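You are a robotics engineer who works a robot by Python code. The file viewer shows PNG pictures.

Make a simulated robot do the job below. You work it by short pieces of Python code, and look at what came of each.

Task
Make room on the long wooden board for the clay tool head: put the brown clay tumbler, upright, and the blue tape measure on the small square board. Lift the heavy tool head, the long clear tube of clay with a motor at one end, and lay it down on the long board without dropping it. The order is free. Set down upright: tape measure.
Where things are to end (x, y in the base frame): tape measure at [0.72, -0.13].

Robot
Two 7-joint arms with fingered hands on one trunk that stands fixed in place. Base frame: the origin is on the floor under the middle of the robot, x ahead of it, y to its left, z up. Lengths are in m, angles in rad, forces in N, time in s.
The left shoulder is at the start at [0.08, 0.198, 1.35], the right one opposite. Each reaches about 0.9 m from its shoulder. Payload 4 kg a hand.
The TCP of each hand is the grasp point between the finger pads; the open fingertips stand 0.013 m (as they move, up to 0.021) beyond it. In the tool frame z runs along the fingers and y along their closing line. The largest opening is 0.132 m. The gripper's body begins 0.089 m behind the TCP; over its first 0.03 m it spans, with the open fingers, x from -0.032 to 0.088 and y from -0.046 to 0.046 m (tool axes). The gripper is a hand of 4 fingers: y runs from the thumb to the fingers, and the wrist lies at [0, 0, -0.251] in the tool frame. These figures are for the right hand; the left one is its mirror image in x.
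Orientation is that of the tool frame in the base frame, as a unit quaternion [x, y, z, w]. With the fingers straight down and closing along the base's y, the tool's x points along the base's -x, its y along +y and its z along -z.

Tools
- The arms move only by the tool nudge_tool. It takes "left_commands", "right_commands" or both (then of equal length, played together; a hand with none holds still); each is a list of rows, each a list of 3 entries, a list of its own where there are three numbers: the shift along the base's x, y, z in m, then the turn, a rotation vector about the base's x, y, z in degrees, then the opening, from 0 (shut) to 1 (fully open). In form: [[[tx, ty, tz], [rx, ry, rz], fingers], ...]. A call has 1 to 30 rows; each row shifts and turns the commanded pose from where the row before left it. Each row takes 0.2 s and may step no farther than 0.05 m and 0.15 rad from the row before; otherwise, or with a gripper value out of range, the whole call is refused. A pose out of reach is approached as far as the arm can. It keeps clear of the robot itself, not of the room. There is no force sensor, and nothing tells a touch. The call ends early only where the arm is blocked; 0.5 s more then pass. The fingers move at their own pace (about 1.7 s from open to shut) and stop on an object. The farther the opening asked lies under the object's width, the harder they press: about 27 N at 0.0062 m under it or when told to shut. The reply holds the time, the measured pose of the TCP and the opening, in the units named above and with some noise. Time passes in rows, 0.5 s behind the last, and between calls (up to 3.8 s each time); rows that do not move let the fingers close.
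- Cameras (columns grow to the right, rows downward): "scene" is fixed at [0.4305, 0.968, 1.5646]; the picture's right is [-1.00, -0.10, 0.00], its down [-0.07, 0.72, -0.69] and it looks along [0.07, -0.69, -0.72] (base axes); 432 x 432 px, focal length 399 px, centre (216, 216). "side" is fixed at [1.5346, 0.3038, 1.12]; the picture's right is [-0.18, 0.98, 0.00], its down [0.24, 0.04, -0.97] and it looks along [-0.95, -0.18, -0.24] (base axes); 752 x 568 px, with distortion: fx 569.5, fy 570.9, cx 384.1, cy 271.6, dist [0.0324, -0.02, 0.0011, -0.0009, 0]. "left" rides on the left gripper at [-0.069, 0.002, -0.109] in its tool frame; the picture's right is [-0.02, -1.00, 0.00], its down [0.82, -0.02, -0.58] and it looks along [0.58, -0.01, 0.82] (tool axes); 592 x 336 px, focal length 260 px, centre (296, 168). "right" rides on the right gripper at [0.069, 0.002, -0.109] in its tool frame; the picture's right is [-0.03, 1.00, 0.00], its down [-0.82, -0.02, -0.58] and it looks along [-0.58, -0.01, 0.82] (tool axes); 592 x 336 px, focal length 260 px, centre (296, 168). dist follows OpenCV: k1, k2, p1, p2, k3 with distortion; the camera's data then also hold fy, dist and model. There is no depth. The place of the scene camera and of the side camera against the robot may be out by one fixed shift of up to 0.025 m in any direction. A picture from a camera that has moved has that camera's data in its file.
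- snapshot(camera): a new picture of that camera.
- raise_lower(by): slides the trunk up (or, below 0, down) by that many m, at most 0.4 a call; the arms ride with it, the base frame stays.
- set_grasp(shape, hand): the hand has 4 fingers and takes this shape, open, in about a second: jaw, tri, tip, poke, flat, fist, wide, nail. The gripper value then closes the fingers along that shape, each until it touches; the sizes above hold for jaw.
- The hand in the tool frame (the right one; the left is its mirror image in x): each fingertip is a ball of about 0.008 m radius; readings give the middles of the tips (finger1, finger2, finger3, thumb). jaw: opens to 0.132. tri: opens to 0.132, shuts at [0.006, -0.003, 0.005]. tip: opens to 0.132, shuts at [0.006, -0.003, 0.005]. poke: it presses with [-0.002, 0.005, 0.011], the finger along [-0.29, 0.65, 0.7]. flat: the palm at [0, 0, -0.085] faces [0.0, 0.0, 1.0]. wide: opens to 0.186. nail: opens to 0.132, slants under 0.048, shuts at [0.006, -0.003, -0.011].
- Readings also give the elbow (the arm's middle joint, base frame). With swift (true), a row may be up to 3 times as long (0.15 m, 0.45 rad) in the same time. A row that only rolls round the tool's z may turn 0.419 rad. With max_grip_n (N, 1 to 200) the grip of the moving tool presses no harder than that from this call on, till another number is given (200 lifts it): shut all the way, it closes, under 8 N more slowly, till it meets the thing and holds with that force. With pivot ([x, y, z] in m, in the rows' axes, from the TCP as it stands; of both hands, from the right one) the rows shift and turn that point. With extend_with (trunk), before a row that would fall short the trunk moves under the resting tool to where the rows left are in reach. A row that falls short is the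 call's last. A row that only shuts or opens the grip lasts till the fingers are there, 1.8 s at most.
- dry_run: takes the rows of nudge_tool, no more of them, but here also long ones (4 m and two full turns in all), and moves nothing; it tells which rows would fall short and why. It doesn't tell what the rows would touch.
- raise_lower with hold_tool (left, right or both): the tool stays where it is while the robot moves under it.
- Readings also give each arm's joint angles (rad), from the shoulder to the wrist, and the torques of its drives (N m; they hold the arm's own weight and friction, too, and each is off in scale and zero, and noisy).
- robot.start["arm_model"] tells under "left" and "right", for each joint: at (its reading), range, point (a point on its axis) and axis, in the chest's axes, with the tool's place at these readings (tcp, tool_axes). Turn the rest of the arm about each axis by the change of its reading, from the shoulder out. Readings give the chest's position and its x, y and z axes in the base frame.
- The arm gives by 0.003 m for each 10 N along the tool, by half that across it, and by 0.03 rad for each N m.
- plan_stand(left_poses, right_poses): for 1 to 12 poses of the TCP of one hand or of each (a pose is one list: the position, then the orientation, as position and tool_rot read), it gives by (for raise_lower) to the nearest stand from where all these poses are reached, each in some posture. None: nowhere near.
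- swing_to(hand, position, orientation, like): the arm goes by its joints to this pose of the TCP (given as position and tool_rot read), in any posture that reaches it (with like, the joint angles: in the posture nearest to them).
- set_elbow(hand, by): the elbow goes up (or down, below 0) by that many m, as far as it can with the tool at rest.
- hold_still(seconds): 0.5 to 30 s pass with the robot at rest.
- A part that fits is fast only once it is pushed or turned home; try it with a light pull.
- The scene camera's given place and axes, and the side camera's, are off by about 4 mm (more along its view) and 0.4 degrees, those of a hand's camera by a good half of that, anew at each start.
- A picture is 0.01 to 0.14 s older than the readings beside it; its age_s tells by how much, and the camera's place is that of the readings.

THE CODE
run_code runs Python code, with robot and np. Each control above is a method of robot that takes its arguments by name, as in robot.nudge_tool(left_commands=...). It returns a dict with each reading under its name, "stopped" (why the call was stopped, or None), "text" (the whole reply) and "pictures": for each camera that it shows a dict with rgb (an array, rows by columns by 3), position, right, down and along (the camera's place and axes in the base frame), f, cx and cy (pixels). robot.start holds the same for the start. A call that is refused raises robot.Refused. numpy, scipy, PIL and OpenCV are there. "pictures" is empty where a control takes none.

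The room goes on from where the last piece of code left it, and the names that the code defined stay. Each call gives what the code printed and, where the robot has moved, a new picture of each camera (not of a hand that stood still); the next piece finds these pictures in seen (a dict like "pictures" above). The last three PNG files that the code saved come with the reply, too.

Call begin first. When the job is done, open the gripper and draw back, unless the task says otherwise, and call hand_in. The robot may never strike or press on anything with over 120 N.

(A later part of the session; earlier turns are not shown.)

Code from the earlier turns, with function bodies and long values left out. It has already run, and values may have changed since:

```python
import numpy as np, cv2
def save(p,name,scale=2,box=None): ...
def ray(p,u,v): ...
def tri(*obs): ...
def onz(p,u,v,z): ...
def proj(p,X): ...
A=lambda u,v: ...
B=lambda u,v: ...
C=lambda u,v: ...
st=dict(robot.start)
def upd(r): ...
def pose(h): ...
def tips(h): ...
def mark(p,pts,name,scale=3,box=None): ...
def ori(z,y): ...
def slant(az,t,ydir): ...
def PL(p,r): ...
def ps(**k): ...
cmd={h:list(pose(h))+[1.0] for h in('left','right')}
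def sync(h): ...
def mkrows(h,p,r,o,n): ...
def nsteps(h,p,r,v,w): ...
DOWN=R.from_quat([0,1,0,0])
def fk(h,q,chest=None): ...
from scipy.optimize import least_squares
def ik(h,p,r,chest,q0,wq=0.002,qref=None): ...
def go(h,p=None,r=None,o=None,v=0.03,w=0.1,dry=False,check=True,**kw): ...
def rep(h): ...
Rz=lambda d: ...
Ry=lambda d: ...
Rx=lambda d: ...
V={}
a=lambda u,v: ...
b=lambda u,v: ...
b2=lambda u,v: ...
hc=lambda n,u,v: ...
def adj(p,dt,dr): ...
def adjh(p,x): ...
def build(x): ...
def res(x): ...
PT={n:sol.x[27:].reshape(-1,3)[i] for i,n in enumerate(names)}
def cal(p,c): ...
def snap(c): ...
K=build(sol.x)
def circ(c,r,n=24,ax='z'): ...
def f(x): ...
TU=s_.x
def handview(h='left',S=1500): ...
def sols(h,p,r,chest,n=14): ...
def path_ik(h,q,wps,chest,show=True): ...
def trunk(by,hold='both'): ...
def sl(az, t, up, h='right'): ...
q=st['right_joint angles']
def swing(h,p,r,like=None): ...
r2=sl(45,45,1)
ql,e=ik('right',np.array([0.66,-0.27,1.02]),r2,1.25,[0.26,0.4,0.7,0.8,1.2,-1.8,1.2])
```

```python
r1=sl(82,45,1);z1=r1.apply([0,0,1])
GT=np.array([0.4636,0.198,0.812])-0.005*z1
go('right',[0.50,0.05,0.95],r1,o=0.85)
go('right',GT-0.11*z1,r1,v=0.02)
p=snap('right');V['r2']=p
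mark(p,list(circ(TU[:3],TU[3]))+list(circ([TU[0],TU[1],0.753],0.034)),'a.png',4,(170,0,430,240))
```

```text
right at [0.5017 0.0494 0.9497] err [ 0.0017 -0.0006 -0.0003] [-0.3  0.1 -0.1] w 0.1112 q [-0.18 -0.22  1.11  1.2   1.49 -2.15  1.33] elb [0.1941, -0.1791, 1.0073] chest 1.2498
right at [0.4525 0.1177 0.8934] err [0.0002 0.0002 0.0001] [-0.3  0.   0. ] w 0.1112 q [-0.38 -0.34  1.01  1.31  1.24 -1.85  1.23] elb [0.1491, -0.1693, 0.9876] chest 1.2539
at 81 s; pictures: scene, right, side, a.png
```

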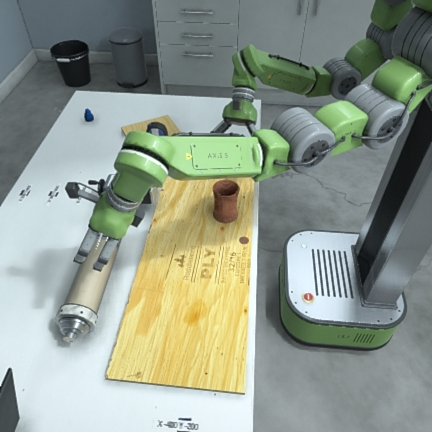

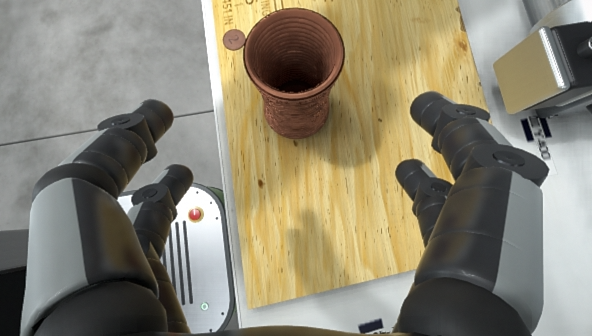

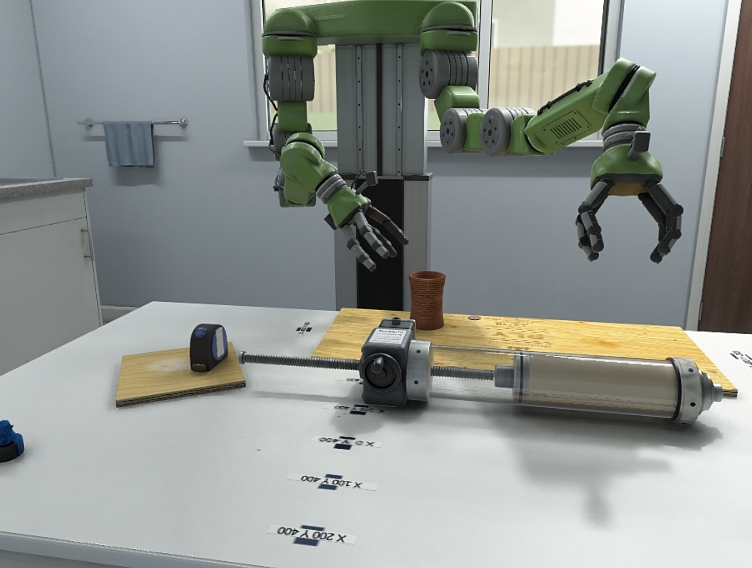

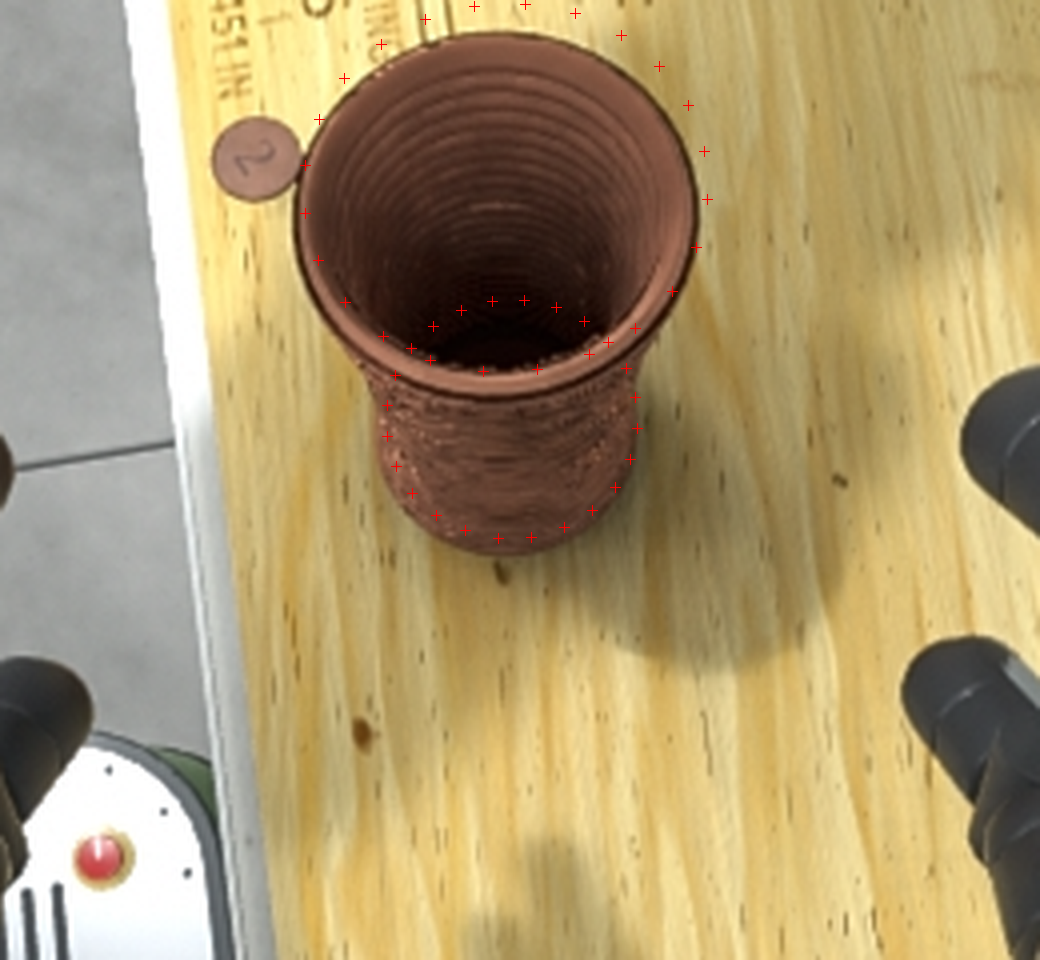

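```python
GT=np.array([0.4625,0.1965,0.812])-0.005*z1
go('right',GT,r1,v=0.012)
p=snap('side');save(p,'a.png',6,(330,210,490,350))
```

```text
right at [0.462  0.192  0.8153] err [-0.     -0.001  -0.0002] [-0.2  0.1 -0. ] w 0.1112 q [-0.54 -0.13  0.78  1.11  1.05 -1.5   1.07] elb [0.1695, -0.1405, 0.9745] chest 1.2539
at 83 s; pictures: scene, right, side, a.png
```

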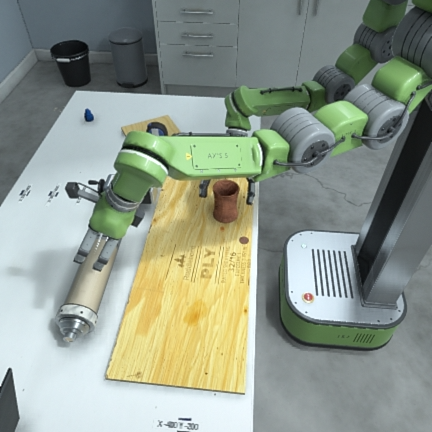

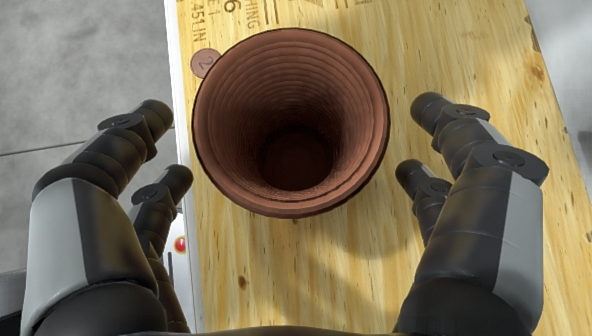

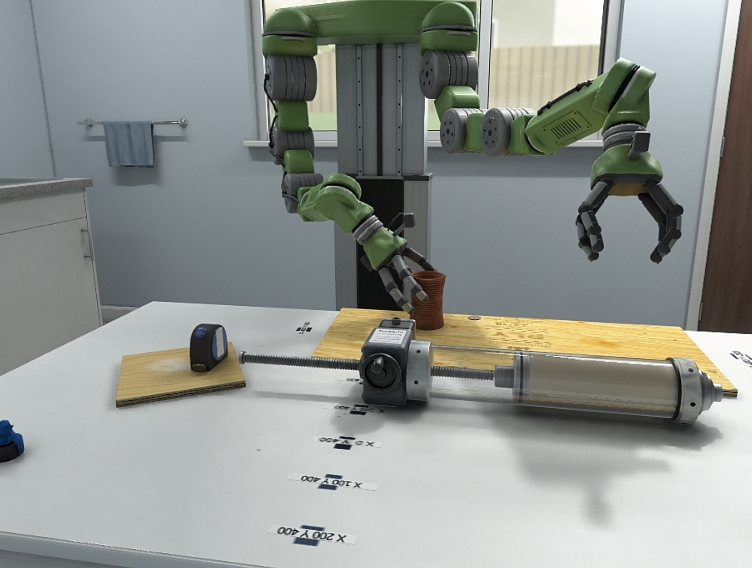

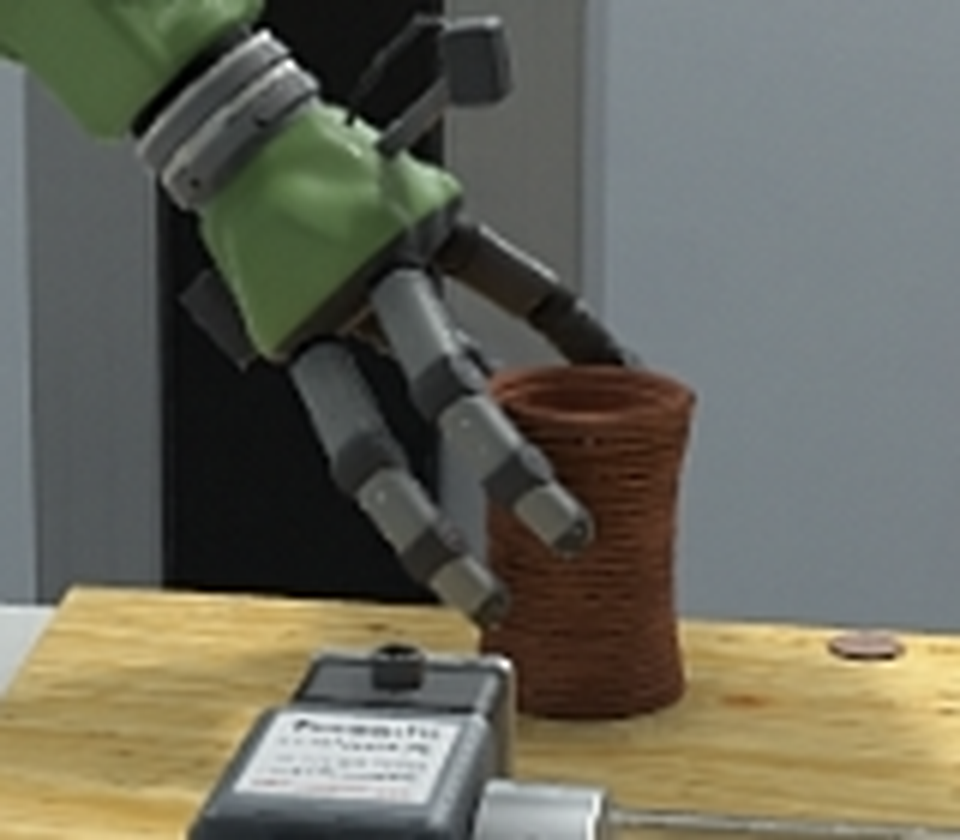

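```python
go('right',GT+[0,0.001,0],r1,o=0.62)
go('right',o=0.0,max_grip_n=10)
upd(robot.hold_still(seconds=0.7));print(st['right_fingertips'],st['right_width'],st['right_joint torques'])
Gtum=pose('right');print(Gtum[0])
pt0=snap('right')
go('right',cmd['right'][0]+[0,0,0.03],v=0.006)
print(st['right_fingertips'],st['right_joint torques'])
p=snap('side');save(p,'a.png',6,(330,210,490,350));save(pt0,'b.png',1)
```

```text
right at [0.4618 0.1928 0.8151] err [-0.0002 -0.0012 -0.0004] [-0.3  0.1 -0.1] w 0.0946 q [-0.54 -0.13  0.78  1.11  1.04 -1.49  1.07] elb [0.1716, -0.1412, 0.9761] chest 1.2539
right at [0.4618 0.1926 0.8148] err [-0.0002 -0.0014 -0.0007] [-0.3  0.2  0.1] w 0.0501 q [-0.55 -0.13  0.78  1.11  1.04 -1.49  1.07] elb [0.1716, -0.1412, 0.9761] chest 1.2539
[[0.0177, 0.0337, 0.0049], [-0.0178, 0.0314, 0.0042], [-0.0178, -0.0316, 0.0048], [0.018, -0.0332, 0.0054]] 0.0501 [-0.38, 12.54, 12.62, 7.42, 0.8, 0.84, -0.07]
[0.4618 0.1926 0.8149]
right at [0.4625 0.1931 0.8455] err [ 0.0005 -0.0009 -0.    ] [-0.4  0.1  0. ] w 0.0501 q [-0.55 -0.15  0.84  1.13  1.06 -1.57  1.15] elb [0.1726, -0.139, 0.9817] chest 1.2539
[[0.0177, 0.0337, 0.0049], [-0.0178, 0.0314, 0.0042], [-0.0178, -0.0316, 0.0048], [0.018, -0.0332, 0.0054]] [-0.3, 13.1, 13.44, 7.29, 0.87, 0.82, -0.01]
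at 88 s; pictures: scene, right, side, a.png, b.png
```

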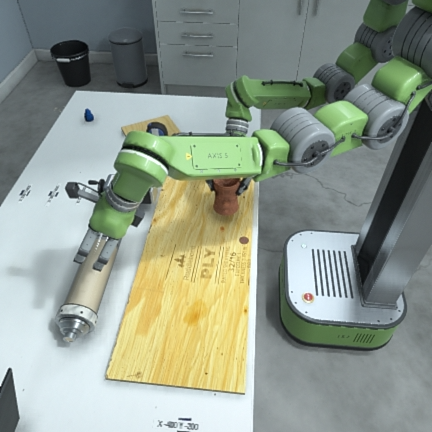

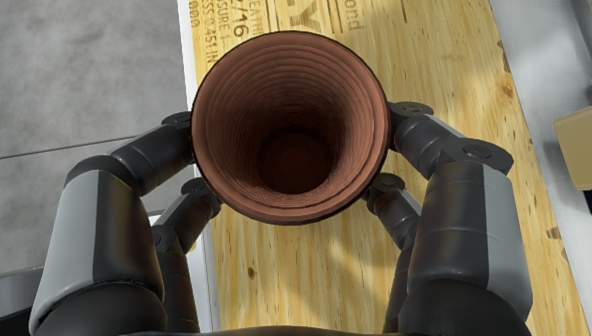

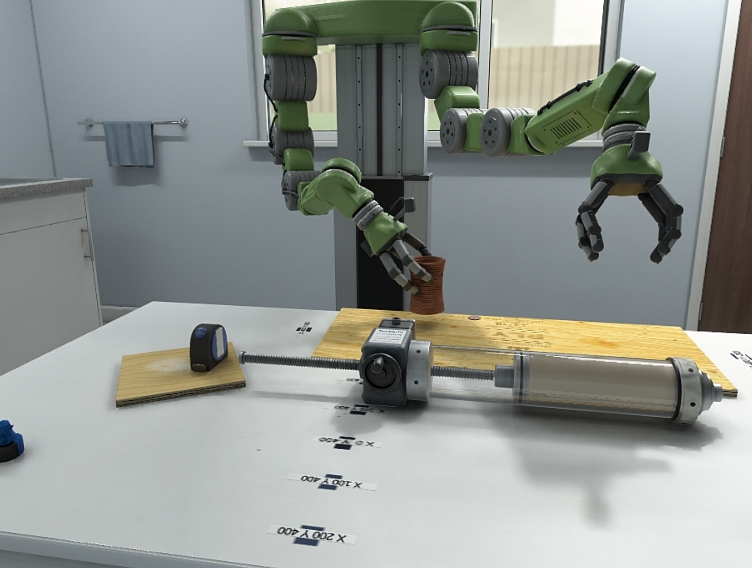

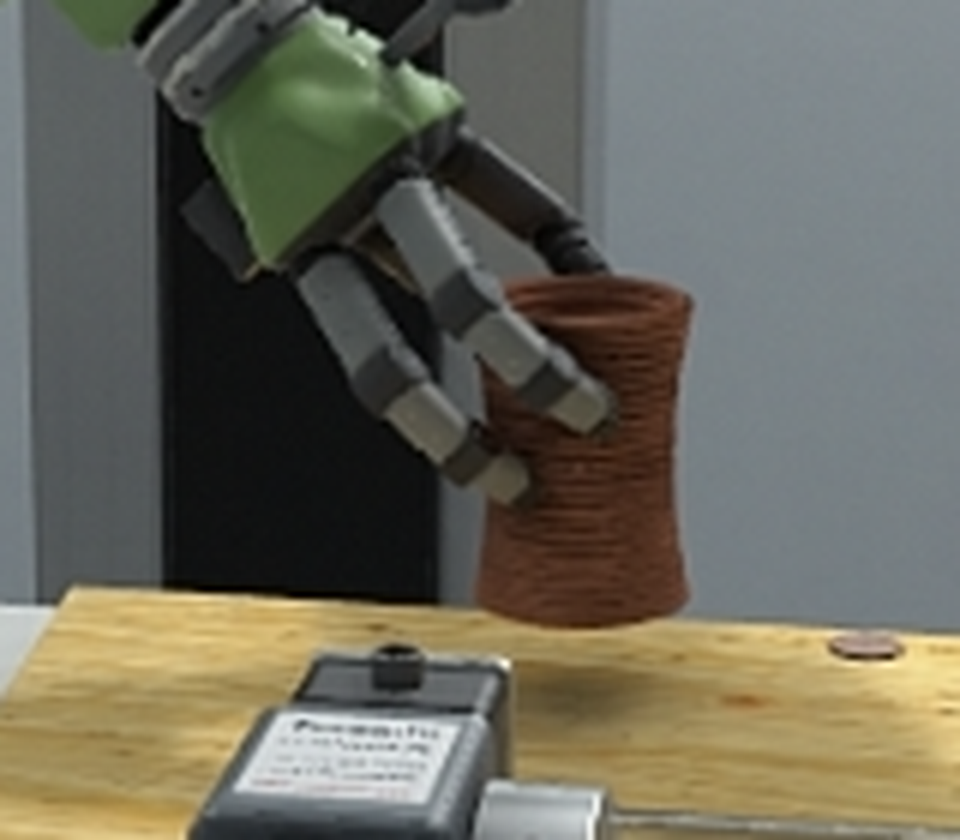

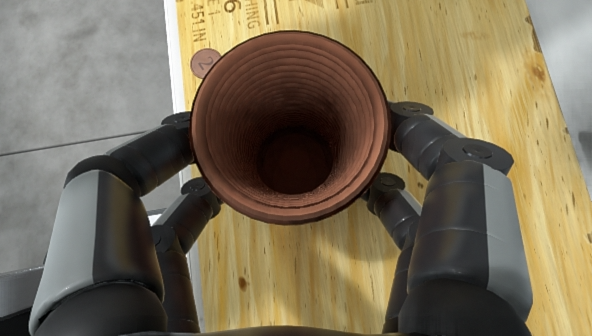

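```python
r2=sl(60,45,1);z2=r2.apply([0,0,1])
TP=np.array([0.741,-0.214,0.812])-0.005*z2
go('right',[0.463,0.19,0.92],r1,v=0.015)
go('right',[0.60,-0.12,0.92],sl(70,45,1),v=0.025)
go('right',[0.70,-0.235,0.92],r2,v=0.02)
go('right',TP+[0,0,0.10],r2,v=0.015)
go('right',TP+[0,0,0.03],r2,v=0.012)
print(st['right_joint torques'])
p=snap('side');mark(p,circ([0.741,-0.214,0.753],0.034),'a.png',5,(80,240,300,420))
```

```text
right at [0.4635 0.1897 0.9194] err [ 0.0005 -0.0003 -0.0006] [-0.3  0.2  0.1] w 0.0499 q [-0.53 -0.17  1.01  1.16  1.13 -1.77  1.33] elb [0.1818, -0.1375, 1.0054] chest 1.2539
right at [ 0.6021 -0.1181  0.9201] err [0.0021 0.0019 0.0001] [-0.   0.2  0.2] w 0.0499 q [ 0.19  0.03  1.01  0.88  1.51 -2.12  1.08] elb [0.2446, -0.2315, 1.0273] chest 1.2511
right at [ 0.7018 -0.2345  0.9194] err [ 0.0018  0.0005 -0.0006] [-0.1  0.   0. ] w 0.05 q [ 0.35  0.54  0.66  0.55  1.39 -1.91  0.86] elb [0.3178, -0.2851, 1.0794] chest 1.255
right at [ 0.7403 -0.218   0.9156] err [ 0.0011 -0.0009  0.0001] [-0.1  0.1  0.2] w 0.05 q [ 0.3   0.77  0.44  0.43  1.31 -1.76  0.76] elb [0.3547, -0.2825, 1.1093] chest 1.255
right at [ 0.739  -0.2173  0.8459] err [-0.0002 -0.0002  0.0004] [-0.1  0.1  0.2] w 0.0498 q [ 0.3   0.89  0.19  0.36  1.25 -1.57  0.53] elb [0.3604, -0.2854, 1.1025] chest 1.255
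[-0.21, 22.56, 13.56, 6.99, 1.15, 0.51, -0.05]
at 99 s; pictures: scene, right, side, a.png
```

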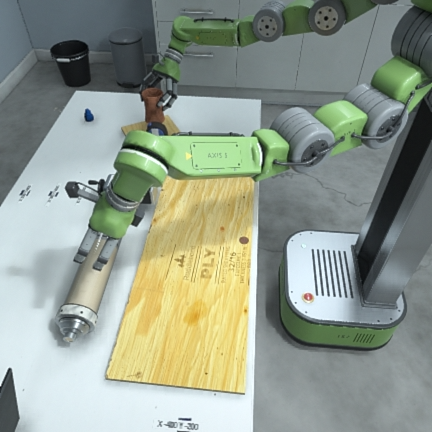

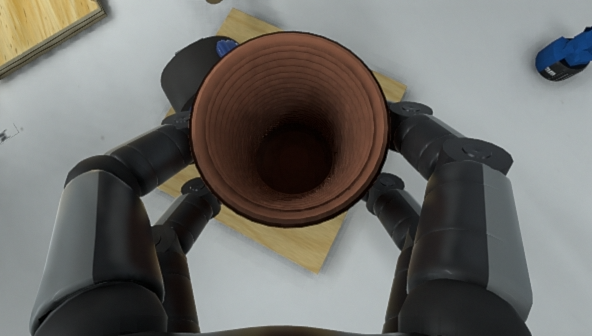

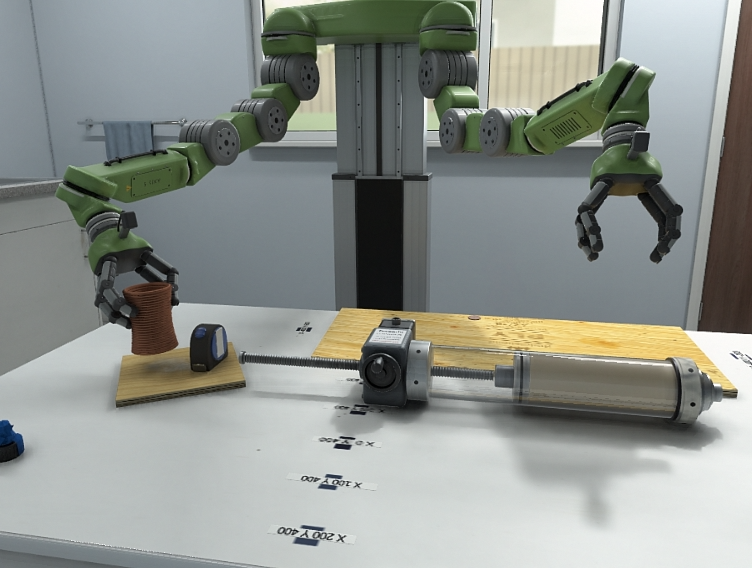

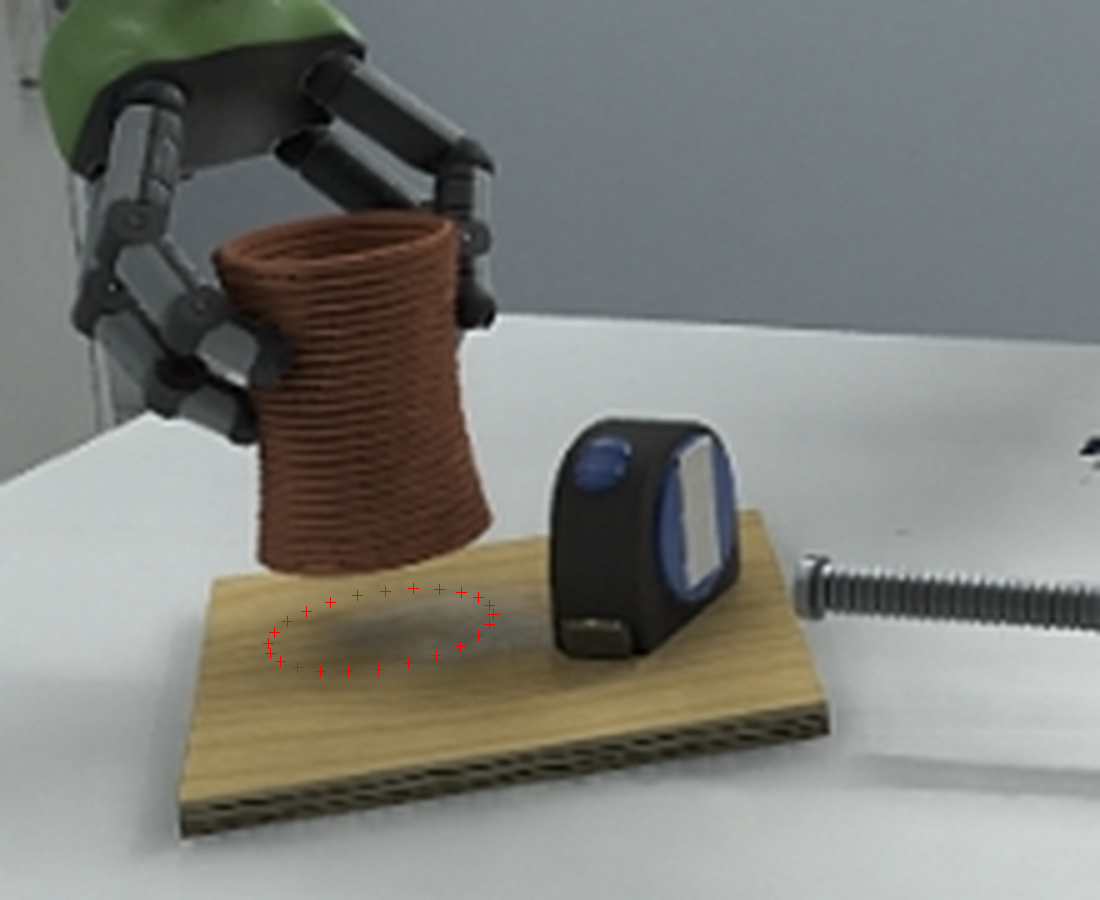

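```python
for dz in(0.010,0.004,0.002,0.0005,-0.001,-0.0025,-0.004):
    go('right',TP+[0,0,dz],r2,v=0.005);t=st['right_joint torques'];print('   ',t)
    if dz==0.004:t0=t
    if dz<0.004 and t[3]<t0[3]-0.9 and t[2]<t0[2]-1.2:break
p=snap('side');mark(p,circ([0.741,-0.214,0.753],0.034),'a.png',5,(80,240,300,420))
```

```text
right at [ 0.7409 -0.217   0.8262] err [0.0017 0.0001 0.0007] [0.  0.  0.1] w 0.0499 q [ 0.3   1.03 -0.    0.31  1.24 -1.48  0.41] elb [0.3724, -0.2853, 1.1109] chest 1.255
    [-0.36, 22.17, 13.55, 6.83, 0.92, 0.29, -0.01]
right at [ 0.7387 -0.2172  0.8178] err [-0.0005 -0.0001 -0.0017] [0.  0.  0.1] w 0.0499 q [ 0.3   1.04 -0.03  0.3   1.24 -1.46  0.39] elb [0.3724, -0.2853, 1.1109] chest 1.2548
    [-0.65, 23.01, 13.4, 6.15, 0.95, 0.47, -0.08]
right at [ 0.7392 -0.216   0.8155] err [-0.      0.0011 -0.002 ] [0.  0.  0.1] w 0.0499 q [ 0.3   1.09 -0.1   0.31  1.24 -1.45  0.38] elb [0.3753, -0.2883, 1.1106] chest 1.253
    [-0.11, 22.84, 13.32, 6.3, 0.98, 0.42, -0.08]
right at [ 0.7379 -0.2169  0.8161] err [-0.0013  0.0002  0.0001] [-0.2  0.1 -0.1] w 0.05 q [ 0.3   1.06 -0.09  0.35  1.24 -1.47  0.4 ] elb [0.3699, -0.2879, 1.1057] chest 1.2525
    [-0.4, 22.15, 12.32, 6.07, 0.9, 0.39, -0.08]
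right at [ 0.7385 -0.2173  0.8159] err [-0.0007 -0.0002  0.0014] [-0.1 -0.  -0. ] w 0.05 q [ 0.3   1.09 -0.1   0.32  1.24 -1.45  0.37] elb [0.3735, -0.2883, 1.1117] chest 1.2528
    [0.27, 20.46, 10.79, 4.51, 0.18, 0.12, -0.04]
at 103 s; pictures: scene, right, side, a.png
```

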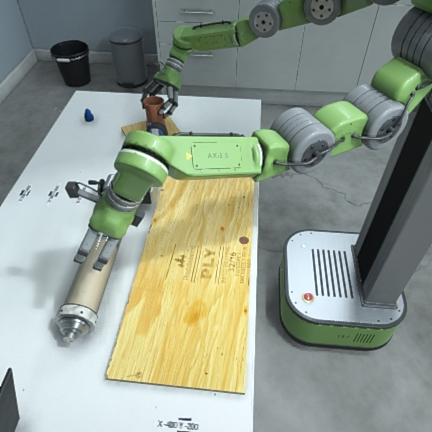

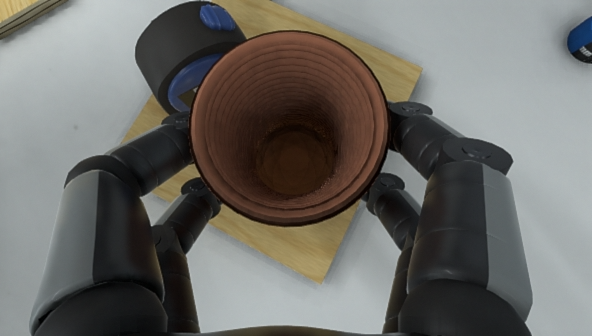

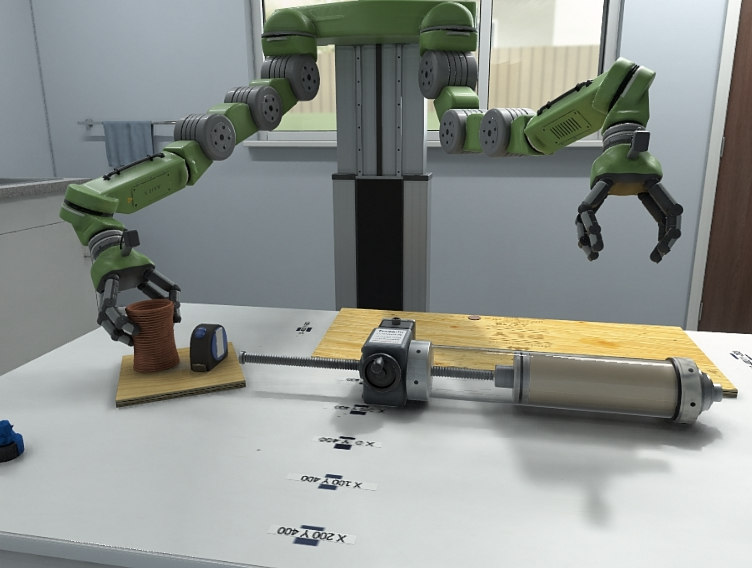

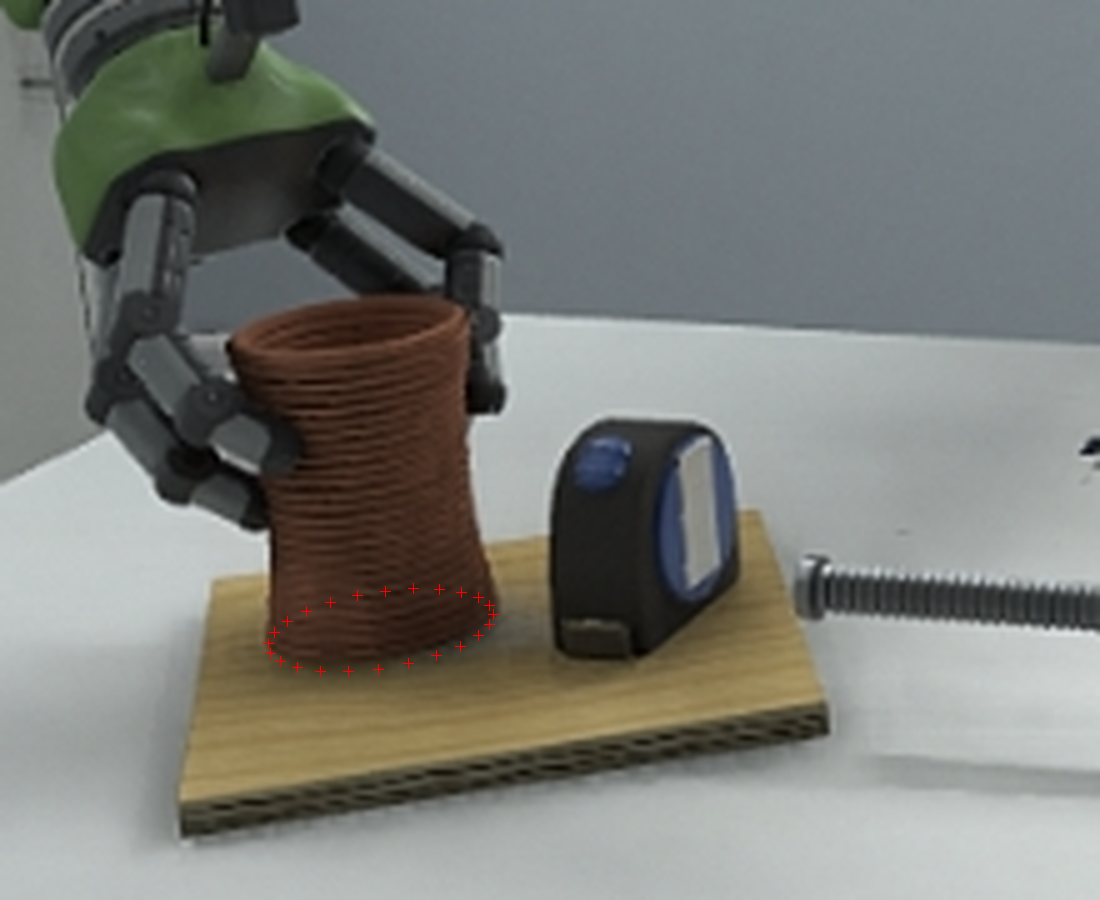

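```python
go('right',o=0.72)
upd(robot.hold_still(seconds=0.5));print(st['right_width'])
go('right',cmd['right'][0]-0.12*z2,r2,v=0.012)
p=snap('right');V['r3']=p
mark(p,list(circ([0.741,-0.214,0.855],0.036))+[PT[k] for k in('Sn','Sr','Sf','Sl')],'a.png',2.5)
```

```text
right at [ 0.7387 -0.2165  0.8143] err [-0.0005  0.0006 -0.0002] [0.  0.1 0. ] w 0.0933 q [ 0.3   1.09 -0.1   0.32  1.24 -1.44  0.37] elb [0.3735, -0.2883, 1.1117] chest 1.2527
0.0933
right at [ 0.6978 -0.2885  0.8987] err [ 0.001   0.002  -0.0007] [0.1 0.1 0.1] w 0.0934 q [ 0.44  0.73  0.3   0.71  1.44 -1.99  0.83] elb [0.3258, -0.3166, 1.0667] chest 1.2479
at 108 s; pictures: scene, right, side, a.png
```

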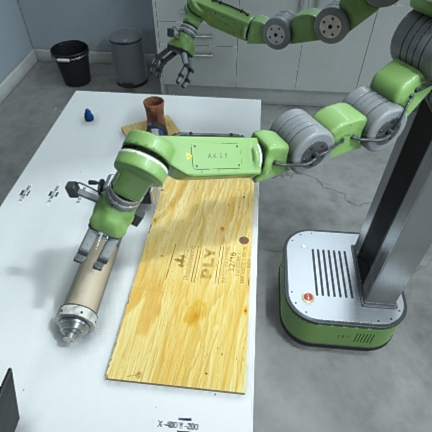

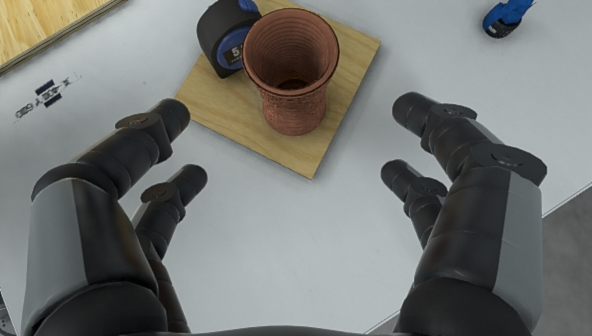

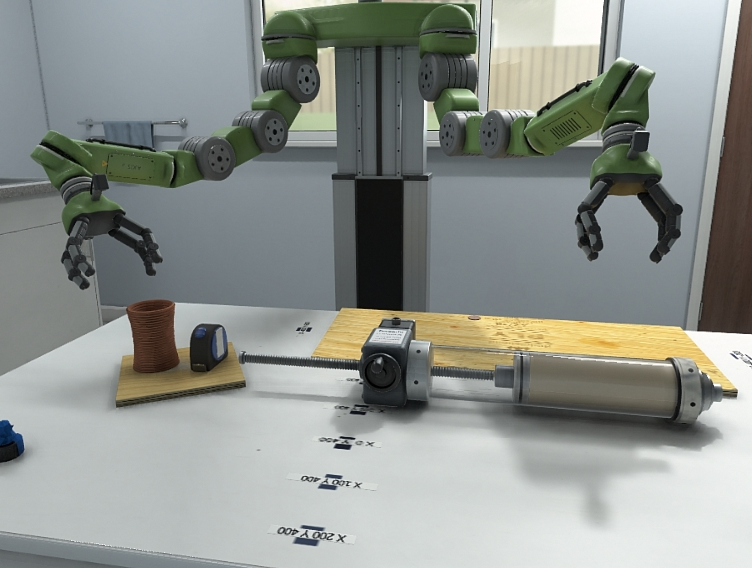

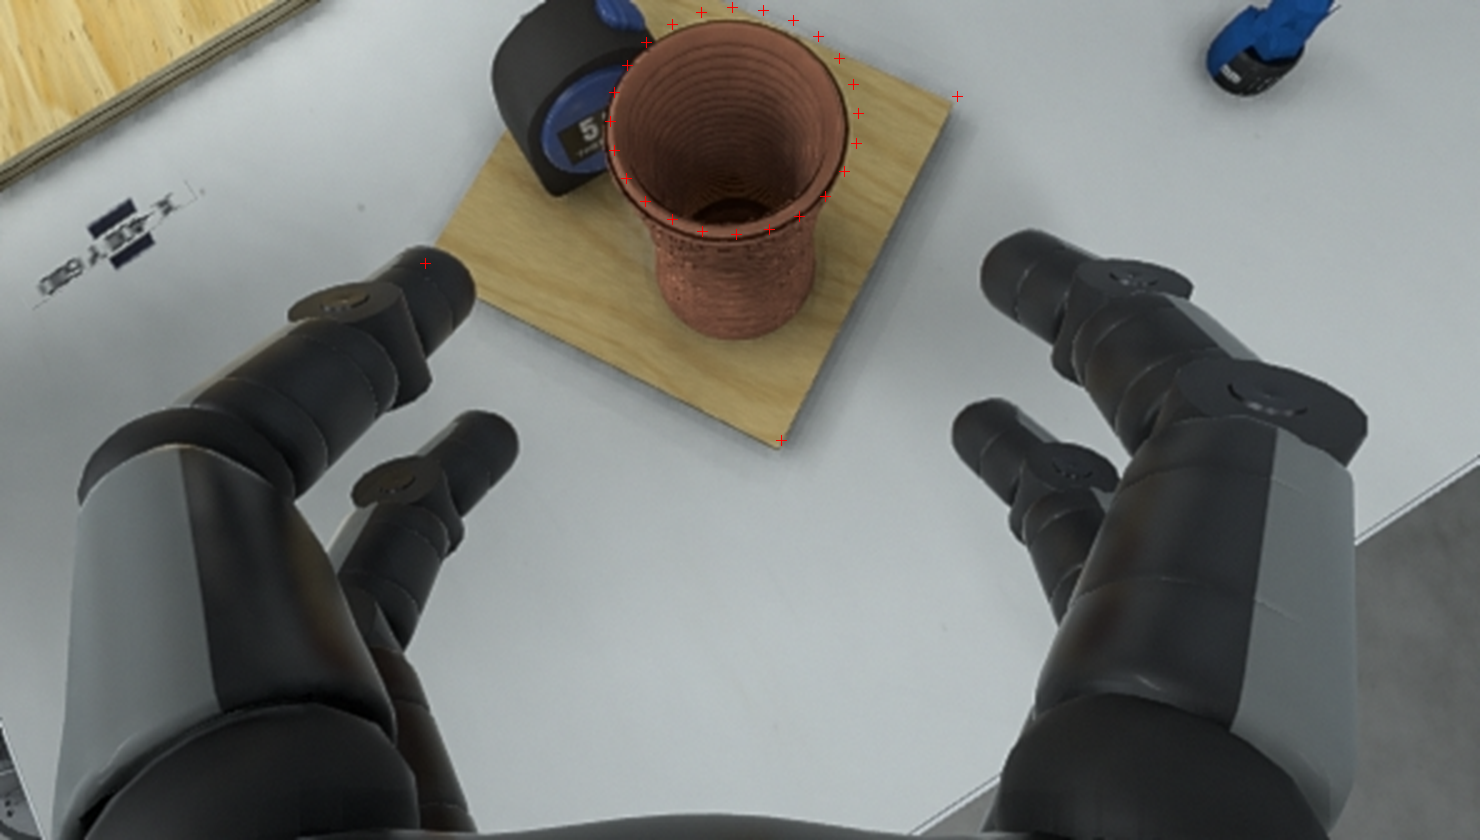

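```python
K.update({k:V[k] for k in('l3','l4','l5','l6')})
def H(n,u,v): return (K[n],u/2.5,v/2.5)
def Bs(u,v): return (K['sd'],280+u/3,250+v/3)
def As(u,v): return (K['sc'],u/3,80+v/3)
# tube axis from silhouette planes
sil=[('l5',(200,191),(850,208)),('l5',(200,361),(850,372)),('l6',(640,157),(1240,172)),('l6',(640,326),(1240,340))]
obsS=[H(n,*p) for n,p1,p2 in sil for p in(p1,p2)]+[Bs(470,285),Bs(1150,329),Bs(470,443),Bs(1150,504),H('l2',560,506),H('l2',1000,512),H('l2',560,609),H('l2',1000,624)]
def f(x):
    c=np.array([x[0],0.35,x[1]]);d=np.array([x[2],1,x[3]]);e=[]
    for o_ in obsS:
        o,r_=ray(*o_);n=np.cross(r_,d);n/=np.linalg.norm(n);e.append(abs((c-o)@n)-x[4])
    return np.array(e)*1000
s_=least_squares(f,[0.765,0.787,0,0,0.035]);print(s_.x.round(4),s_.fun.round(1));AX=s_.x
print('ring screw top far',tri(H('l5',933,231),H('l6',1421,191),H('l4',431,219),Bs(416,304)))
print('cap screw',tri(H('l5',44,208),H('l6',554,169),Bs(1233,360)))
print('crank tip',tri(H('l4',547,42),H('l5',1060,56),Bs(290,347),As(270,306)))
print('label corner',tri(H('l4',603,198),H('l5',1124,211),Bs(267,275)))
print('connector',tri(H('l5',1052,461),Bs(349,207),As(433,305)))
zt=0.837
for nm,pp in(('gb far -y',H('l4',620,172)),('gb far +y',H('l4',468,170)),('gb near -y',H('l4',620,380)),('gb near +y',H('l4',470,378)),('mot end',H('l4',612,515)),('mot end',H('l4',500,515)),('wheel',H('l4',497,140)),('wheel',H('l4',626,150))):print(nm,onz(*pp,zt))
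def onx(p,u,v,x):
    o,d=ray(p,u,v);return (o+d*(x-o[0])/d[0]).round(4)
for nm,pp,x in(('ring start',Bs(383,360),0.8),('ring end',Bs(450,365),0.8),('piston',Bs(705,385),0.8),('clay start',Bs(750,385),0.8),('clay end',Bs(1185,415),0.8),('cap end',Bs(1262,420),0.805),('nozzle',Bs(1326,427),0.767),('gb bot',Bs(255,460),0.805),('gb bot',Bs(372,468),0.805),('gb top',Bs(250,292),0.805),('cap top',Bs(1200,322),0.755),('cap bot',Bs(1215,521),0.785)):print(nm,onx(*pp,x))
save(K['sd'],'a.png',8,(340,300,480,420));save(K['sc'],'b.png',10,(80,160,170,230));save(K['r0'],'c.png',8,(360,220,480,336))
```

```text
[ 0.7588  0.7867 -0.0011 -0.0033  0.0375] [-0.3 -1.4  0.6 -0.1 -0.7 -1.2  0.1  1.3 -1.1  0.2  0.9  1.8 -3.8  0.8
 -0.   2.9]
ring screw top far (array([0.78  , 0.2229, 0.8232]), [0.0013, 0.0004, 0.0007, 0.0011])
cap screw (array([0.7801, 0.5752, 0.8237]), [0.0009, 0.0006, 0.0005])
crank tip (array([0.8469, 0.1762, 0.8254]), [0.0009, 0.0016, 0.0014, 0.001])
label corner (array([0.7868, 0.1527, 0.8349]), [0.0006, 0.0012, 0.0011])
connector (array([0.6897, 0.1758, 0.8383]), [0.0017, 0.0011, 0.0009])
gb far -y [0.7966 0.1462 0.837 ]
gb far +y [0.7961 0.203  0.837 ]
gb near -y [0.7186 0.146  0.837 ]
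gb near +y [0.7183 0.2036 0.837 ]
mot end [0.6654 0.149  0.837 ]
mot end [0.6647 0.1929 0.837 ]
wheel [0.8072 0.192  0.837 ]
wheel [0.8047 0.1439 0.837 ]
ring start [0.8    0.2092 0.8024]
ring end [0.8    0.2403 0.8024]
piston [0.8    0.3546 0.8019]
clay start [0.8    0.374  0.8035]
clay end [0.8    0.5525 0.8049]
cap end [0.805  0.5805 0.8075]
nozzle [0.767  0.6201 0.7899]
gb bot [0.805  0.149  0.7493]
gb bot [0.805  0.205  0.7503]
gb top [0.805  0.1476 0.8335]
cap top [0.755  0.5686 0.8299]
cap bot [0.785  0.5746 0.7499]
at 108 s; pictures: a.png, b.png, c.png
```

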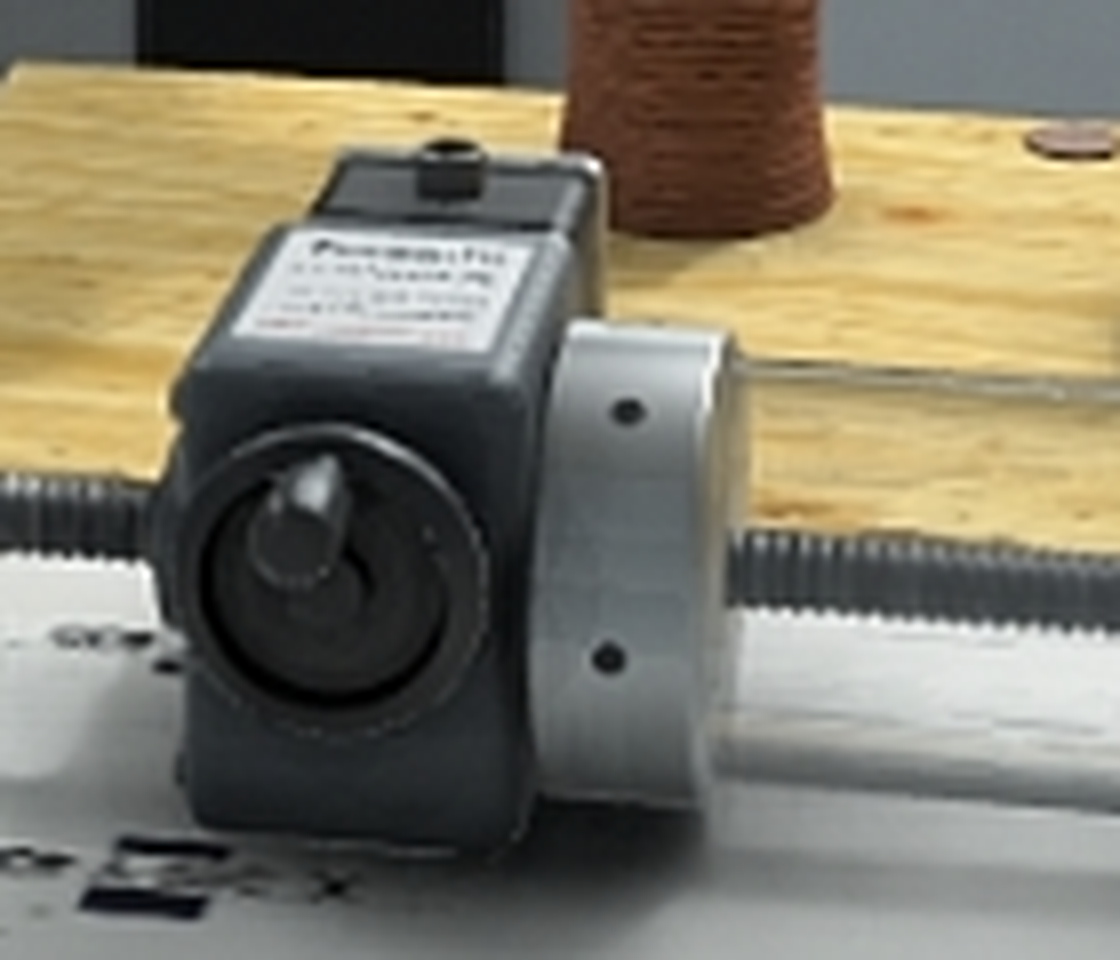

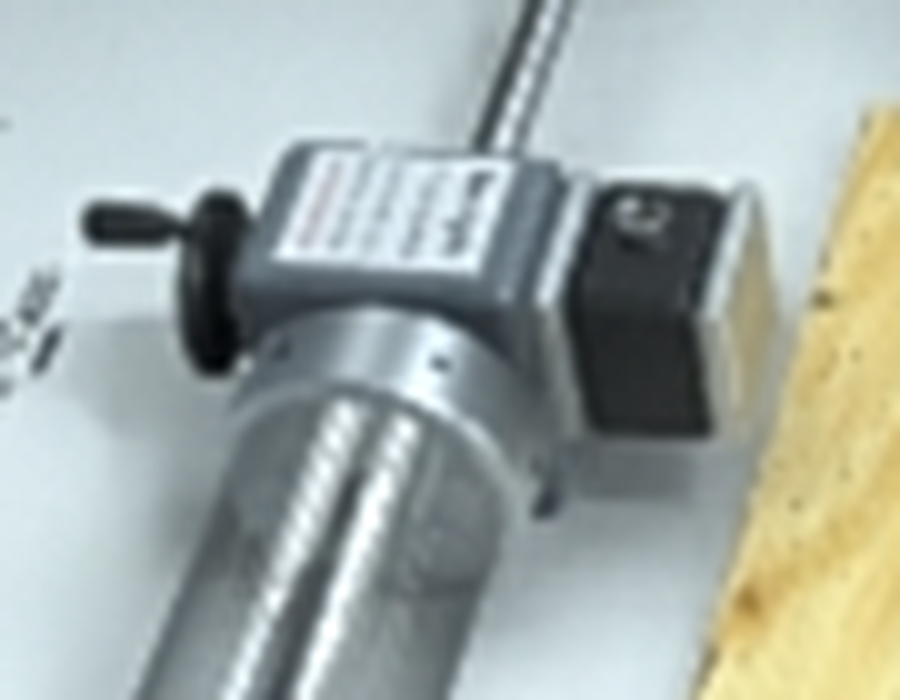

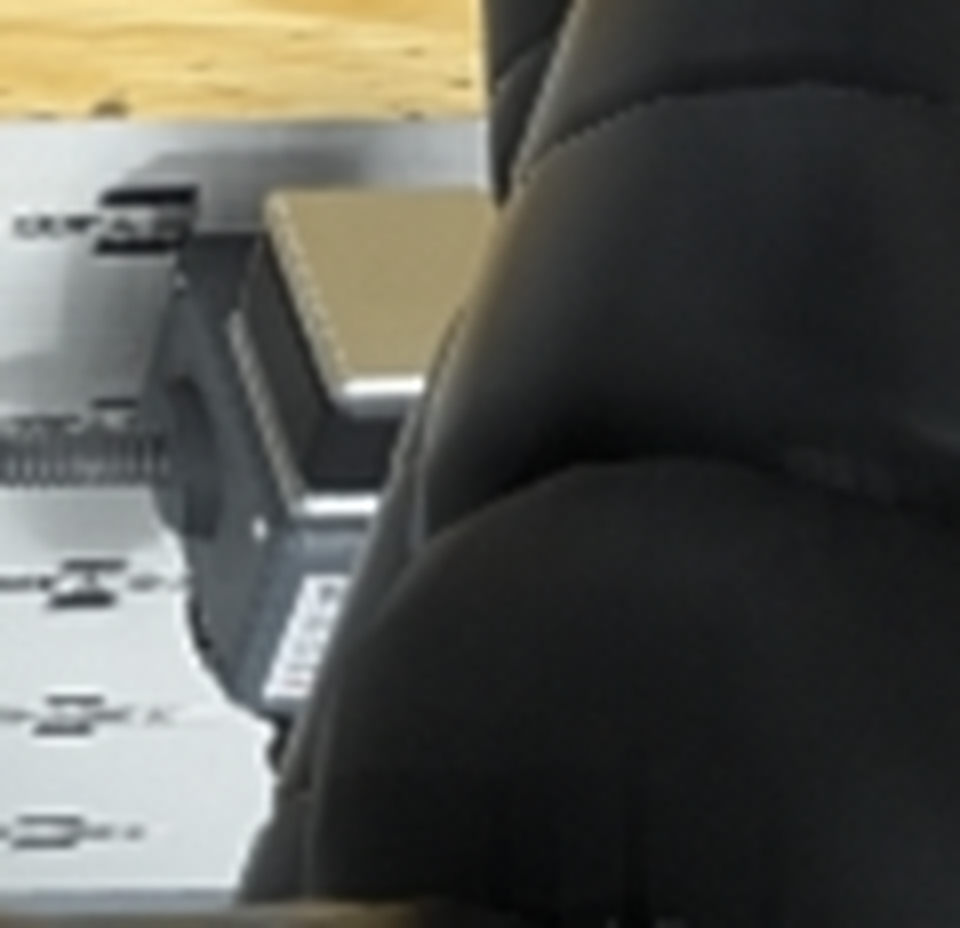

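```python
def tubepose(y,t,d=0.020,x=0.759,z=0.787):
    r=slant(0,t,[1,0,0]);return np.array([x,y,z])+d*r.apply([0,0,1]),r
for t in(12,15,18,20,22,25):
    p,r=tubepose(0.33,t)
    w=p+r.apply([0,0,-0.251])
    out=[]
    for ch in(1.15,1.10,1.05,1.0):
        q,e=ik('left',p,r,ch,[0.2,0.9,0.4,0.3,0.7,-1.7,0.3],wq=1e-4);out.append((ch,round(e,4),round(np.linalg.norm(w-[0.081,0.198,ch]),3)))
    print(t,out,q.round(2),ps(left_poses=[PL(p,r)]))
```

```text
12 [(1.15, np.float64(0.0089), np.float64(0.658)), (1.1, np.float64(0.002), np.float64(0.65)), (1.05, np.float64(0.0), np.float64(0.645)), (1.0, np.float64(0.0), np.float64(0.644))] [ 0.21  1.44  0.05  0.24  0.63 -1.85  0.38] by: None
15 [(1.15, np.float64(0.0004), np.float64(0.647)), (1.1, np.float64(0.0), np.float64(0.639)), (1.05, np.float64(0.0), np.float64(0.633)), (1.0, np.float64(0.0), np.float64(0.632))] [ 0.21  1.23  0.33  0.22  0.64 -1.86  0.38] by: None
18 [(1.15, np.float64(0.0), np.float64(0.637)), (1.1, np.float64(0.0), np.float64(0.628)), (1.05, np.float64(0.0), np.float64(0.622)), (1.0, np.float64(0.0), np.float64(0.621))] [ 0.21  1.1   0.48  0.26  0.66 -1.86  0.38] by: None
20 [(1.15, np.float64(0.0), np.float64(0.63)), (1.1, np.float64(0.0), np.float64(0.621)), (1.05, np.float64(0.0), np.float64(0.615)), (1.0, np.float64(0.0), np.float64(0.613))] [ 0.22  1.02  0.55  0.3   0.66 -1.85  0.38] by: None
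22 [(1.15, np.float64(0.0), np.float64(0.624)), (1.1, np.float64(0.0), np.float64(0.614)), (1.05, np.float64(0.0), np.float64(0.608)), (1.0, np.float64(0.0), np.float64(0.606))] [ 0.22  0.96  0.6   0.35  0.67 -1.85  0.38] by: -0.2
25 [(1.15, np.float64(0.0), np.float64(0.615)), (1.1, np.float64(0.0), np.float64(0.604)), (1.05, np.float64(0.0), np.float64(0.598)), (1.0, np.float64(0.0), np.float64(0.595))] [ 0.22  0.87  0.66  0.42  0.67 -1.83  0.37] by: -0.2
at 108 s; pictures: scene, side
```

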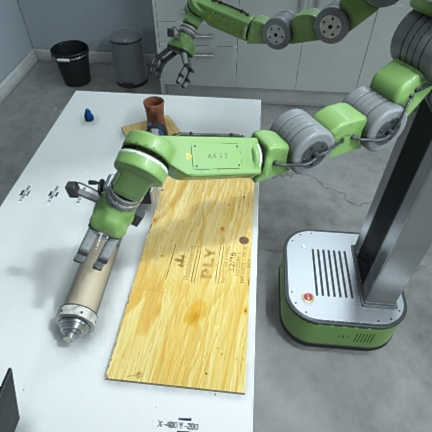

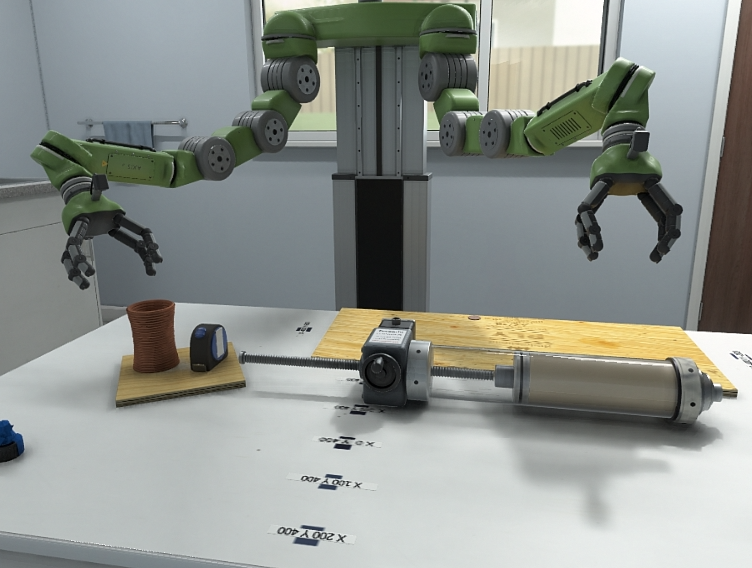

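```python
go('right',[0.68,-0.32,1.0],r2,v=0.025)
go('right',[0.66,-0.42,1.08],sl(15,65,1),v=0.025)
rT=slant(0,17,[1,0,0])
go('left',[0.70,0.36,0.96],rT,o=0.8)
go('left',[0.72,0.33,0.90],rT,v=0.02)
r=trunk(-0.12,'left');print(r['text'][-300:])
```

```text
right at [ 0.6817 -0.3173  0.9999] err [ 0.0017  0.0027 -0.0001] [0.  0.1 0. ] w 0.0934 q [ 0.5   0.71  0.52  0.7   1.63 -2.26  1.09] elb [0.3249, -0.3346, 1.106] chest 1.256
right at [ 0.6607 -0.4193  1.0802] err [0.0007 0.0007 0.0002] [ 0.2 -0.1 -0.1] w 0.0934 q [ 0.67  0.19  0.78  1.25  1.34 -1.68  1.39] elb [0.2312, -0.3124, 1.0264] chest 1.256
left at [0.7013 0.3607 0.9619] err [0.0013 0.0007 0.0019] [-0.1  0.4 -0.1] w 0.1039 q [ 0.29  0.66  0.68  0.64  0.8  -2.1   0.45] elb [0.3442, 0.2782, 1.1136] chest 1.2502
left at [0.7209 0.3312 0.9013] err [0.0009 0.0012 0.0013] [-0.2  0.4  0.1] w 0.1039 q [ 0.23  0.69  0.52  0.62  0.67 -1.88  0.38] elb [0.3503, 0.2618, 1.0985] chest 1.2555
trunk [0.0038, 0.0004, 1.1409] []
left at [0.7208 0.329  0.901 ] err [ 0.0008 -0.001   0.001 ] [-0.2  0.4  0.1] w 0.1039 q [ 0.23  0.8   0.65  0.58  0.83 -2.17  0.55] elb [0.3655, 0.2665, 1.0397] chest 1.1409
right at [ 0.6602 -0.4207  0.9607] err [0. 0. 0.] [0. 0. 0.] w 0.0934 q [ 0.67  0.22  0.72  1.3   1.34 -1.68  1.39] elb [0.2318, -0.317, 0.9064] chest 1.1409
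 1.299, 1.339, -1.679, 1.389]
right_joint torques: [-0.23, 14.93, 12.34, 6.14, 0.62, 0.97, -0.09]
right_elbow: [0.2318, -0.317, 0.9064]
trunk travel left (down, up): [-0.546, 0.294]
chest position: [0.0038, 0.0004, 1.1409]
chest axes: [[1.0, 0.0, -0.0031], [0.0, 1.0, 0.0004], [0.0031, -0.0004, 1.0]]
at 119 s; pictures: scene, right, left, side
```

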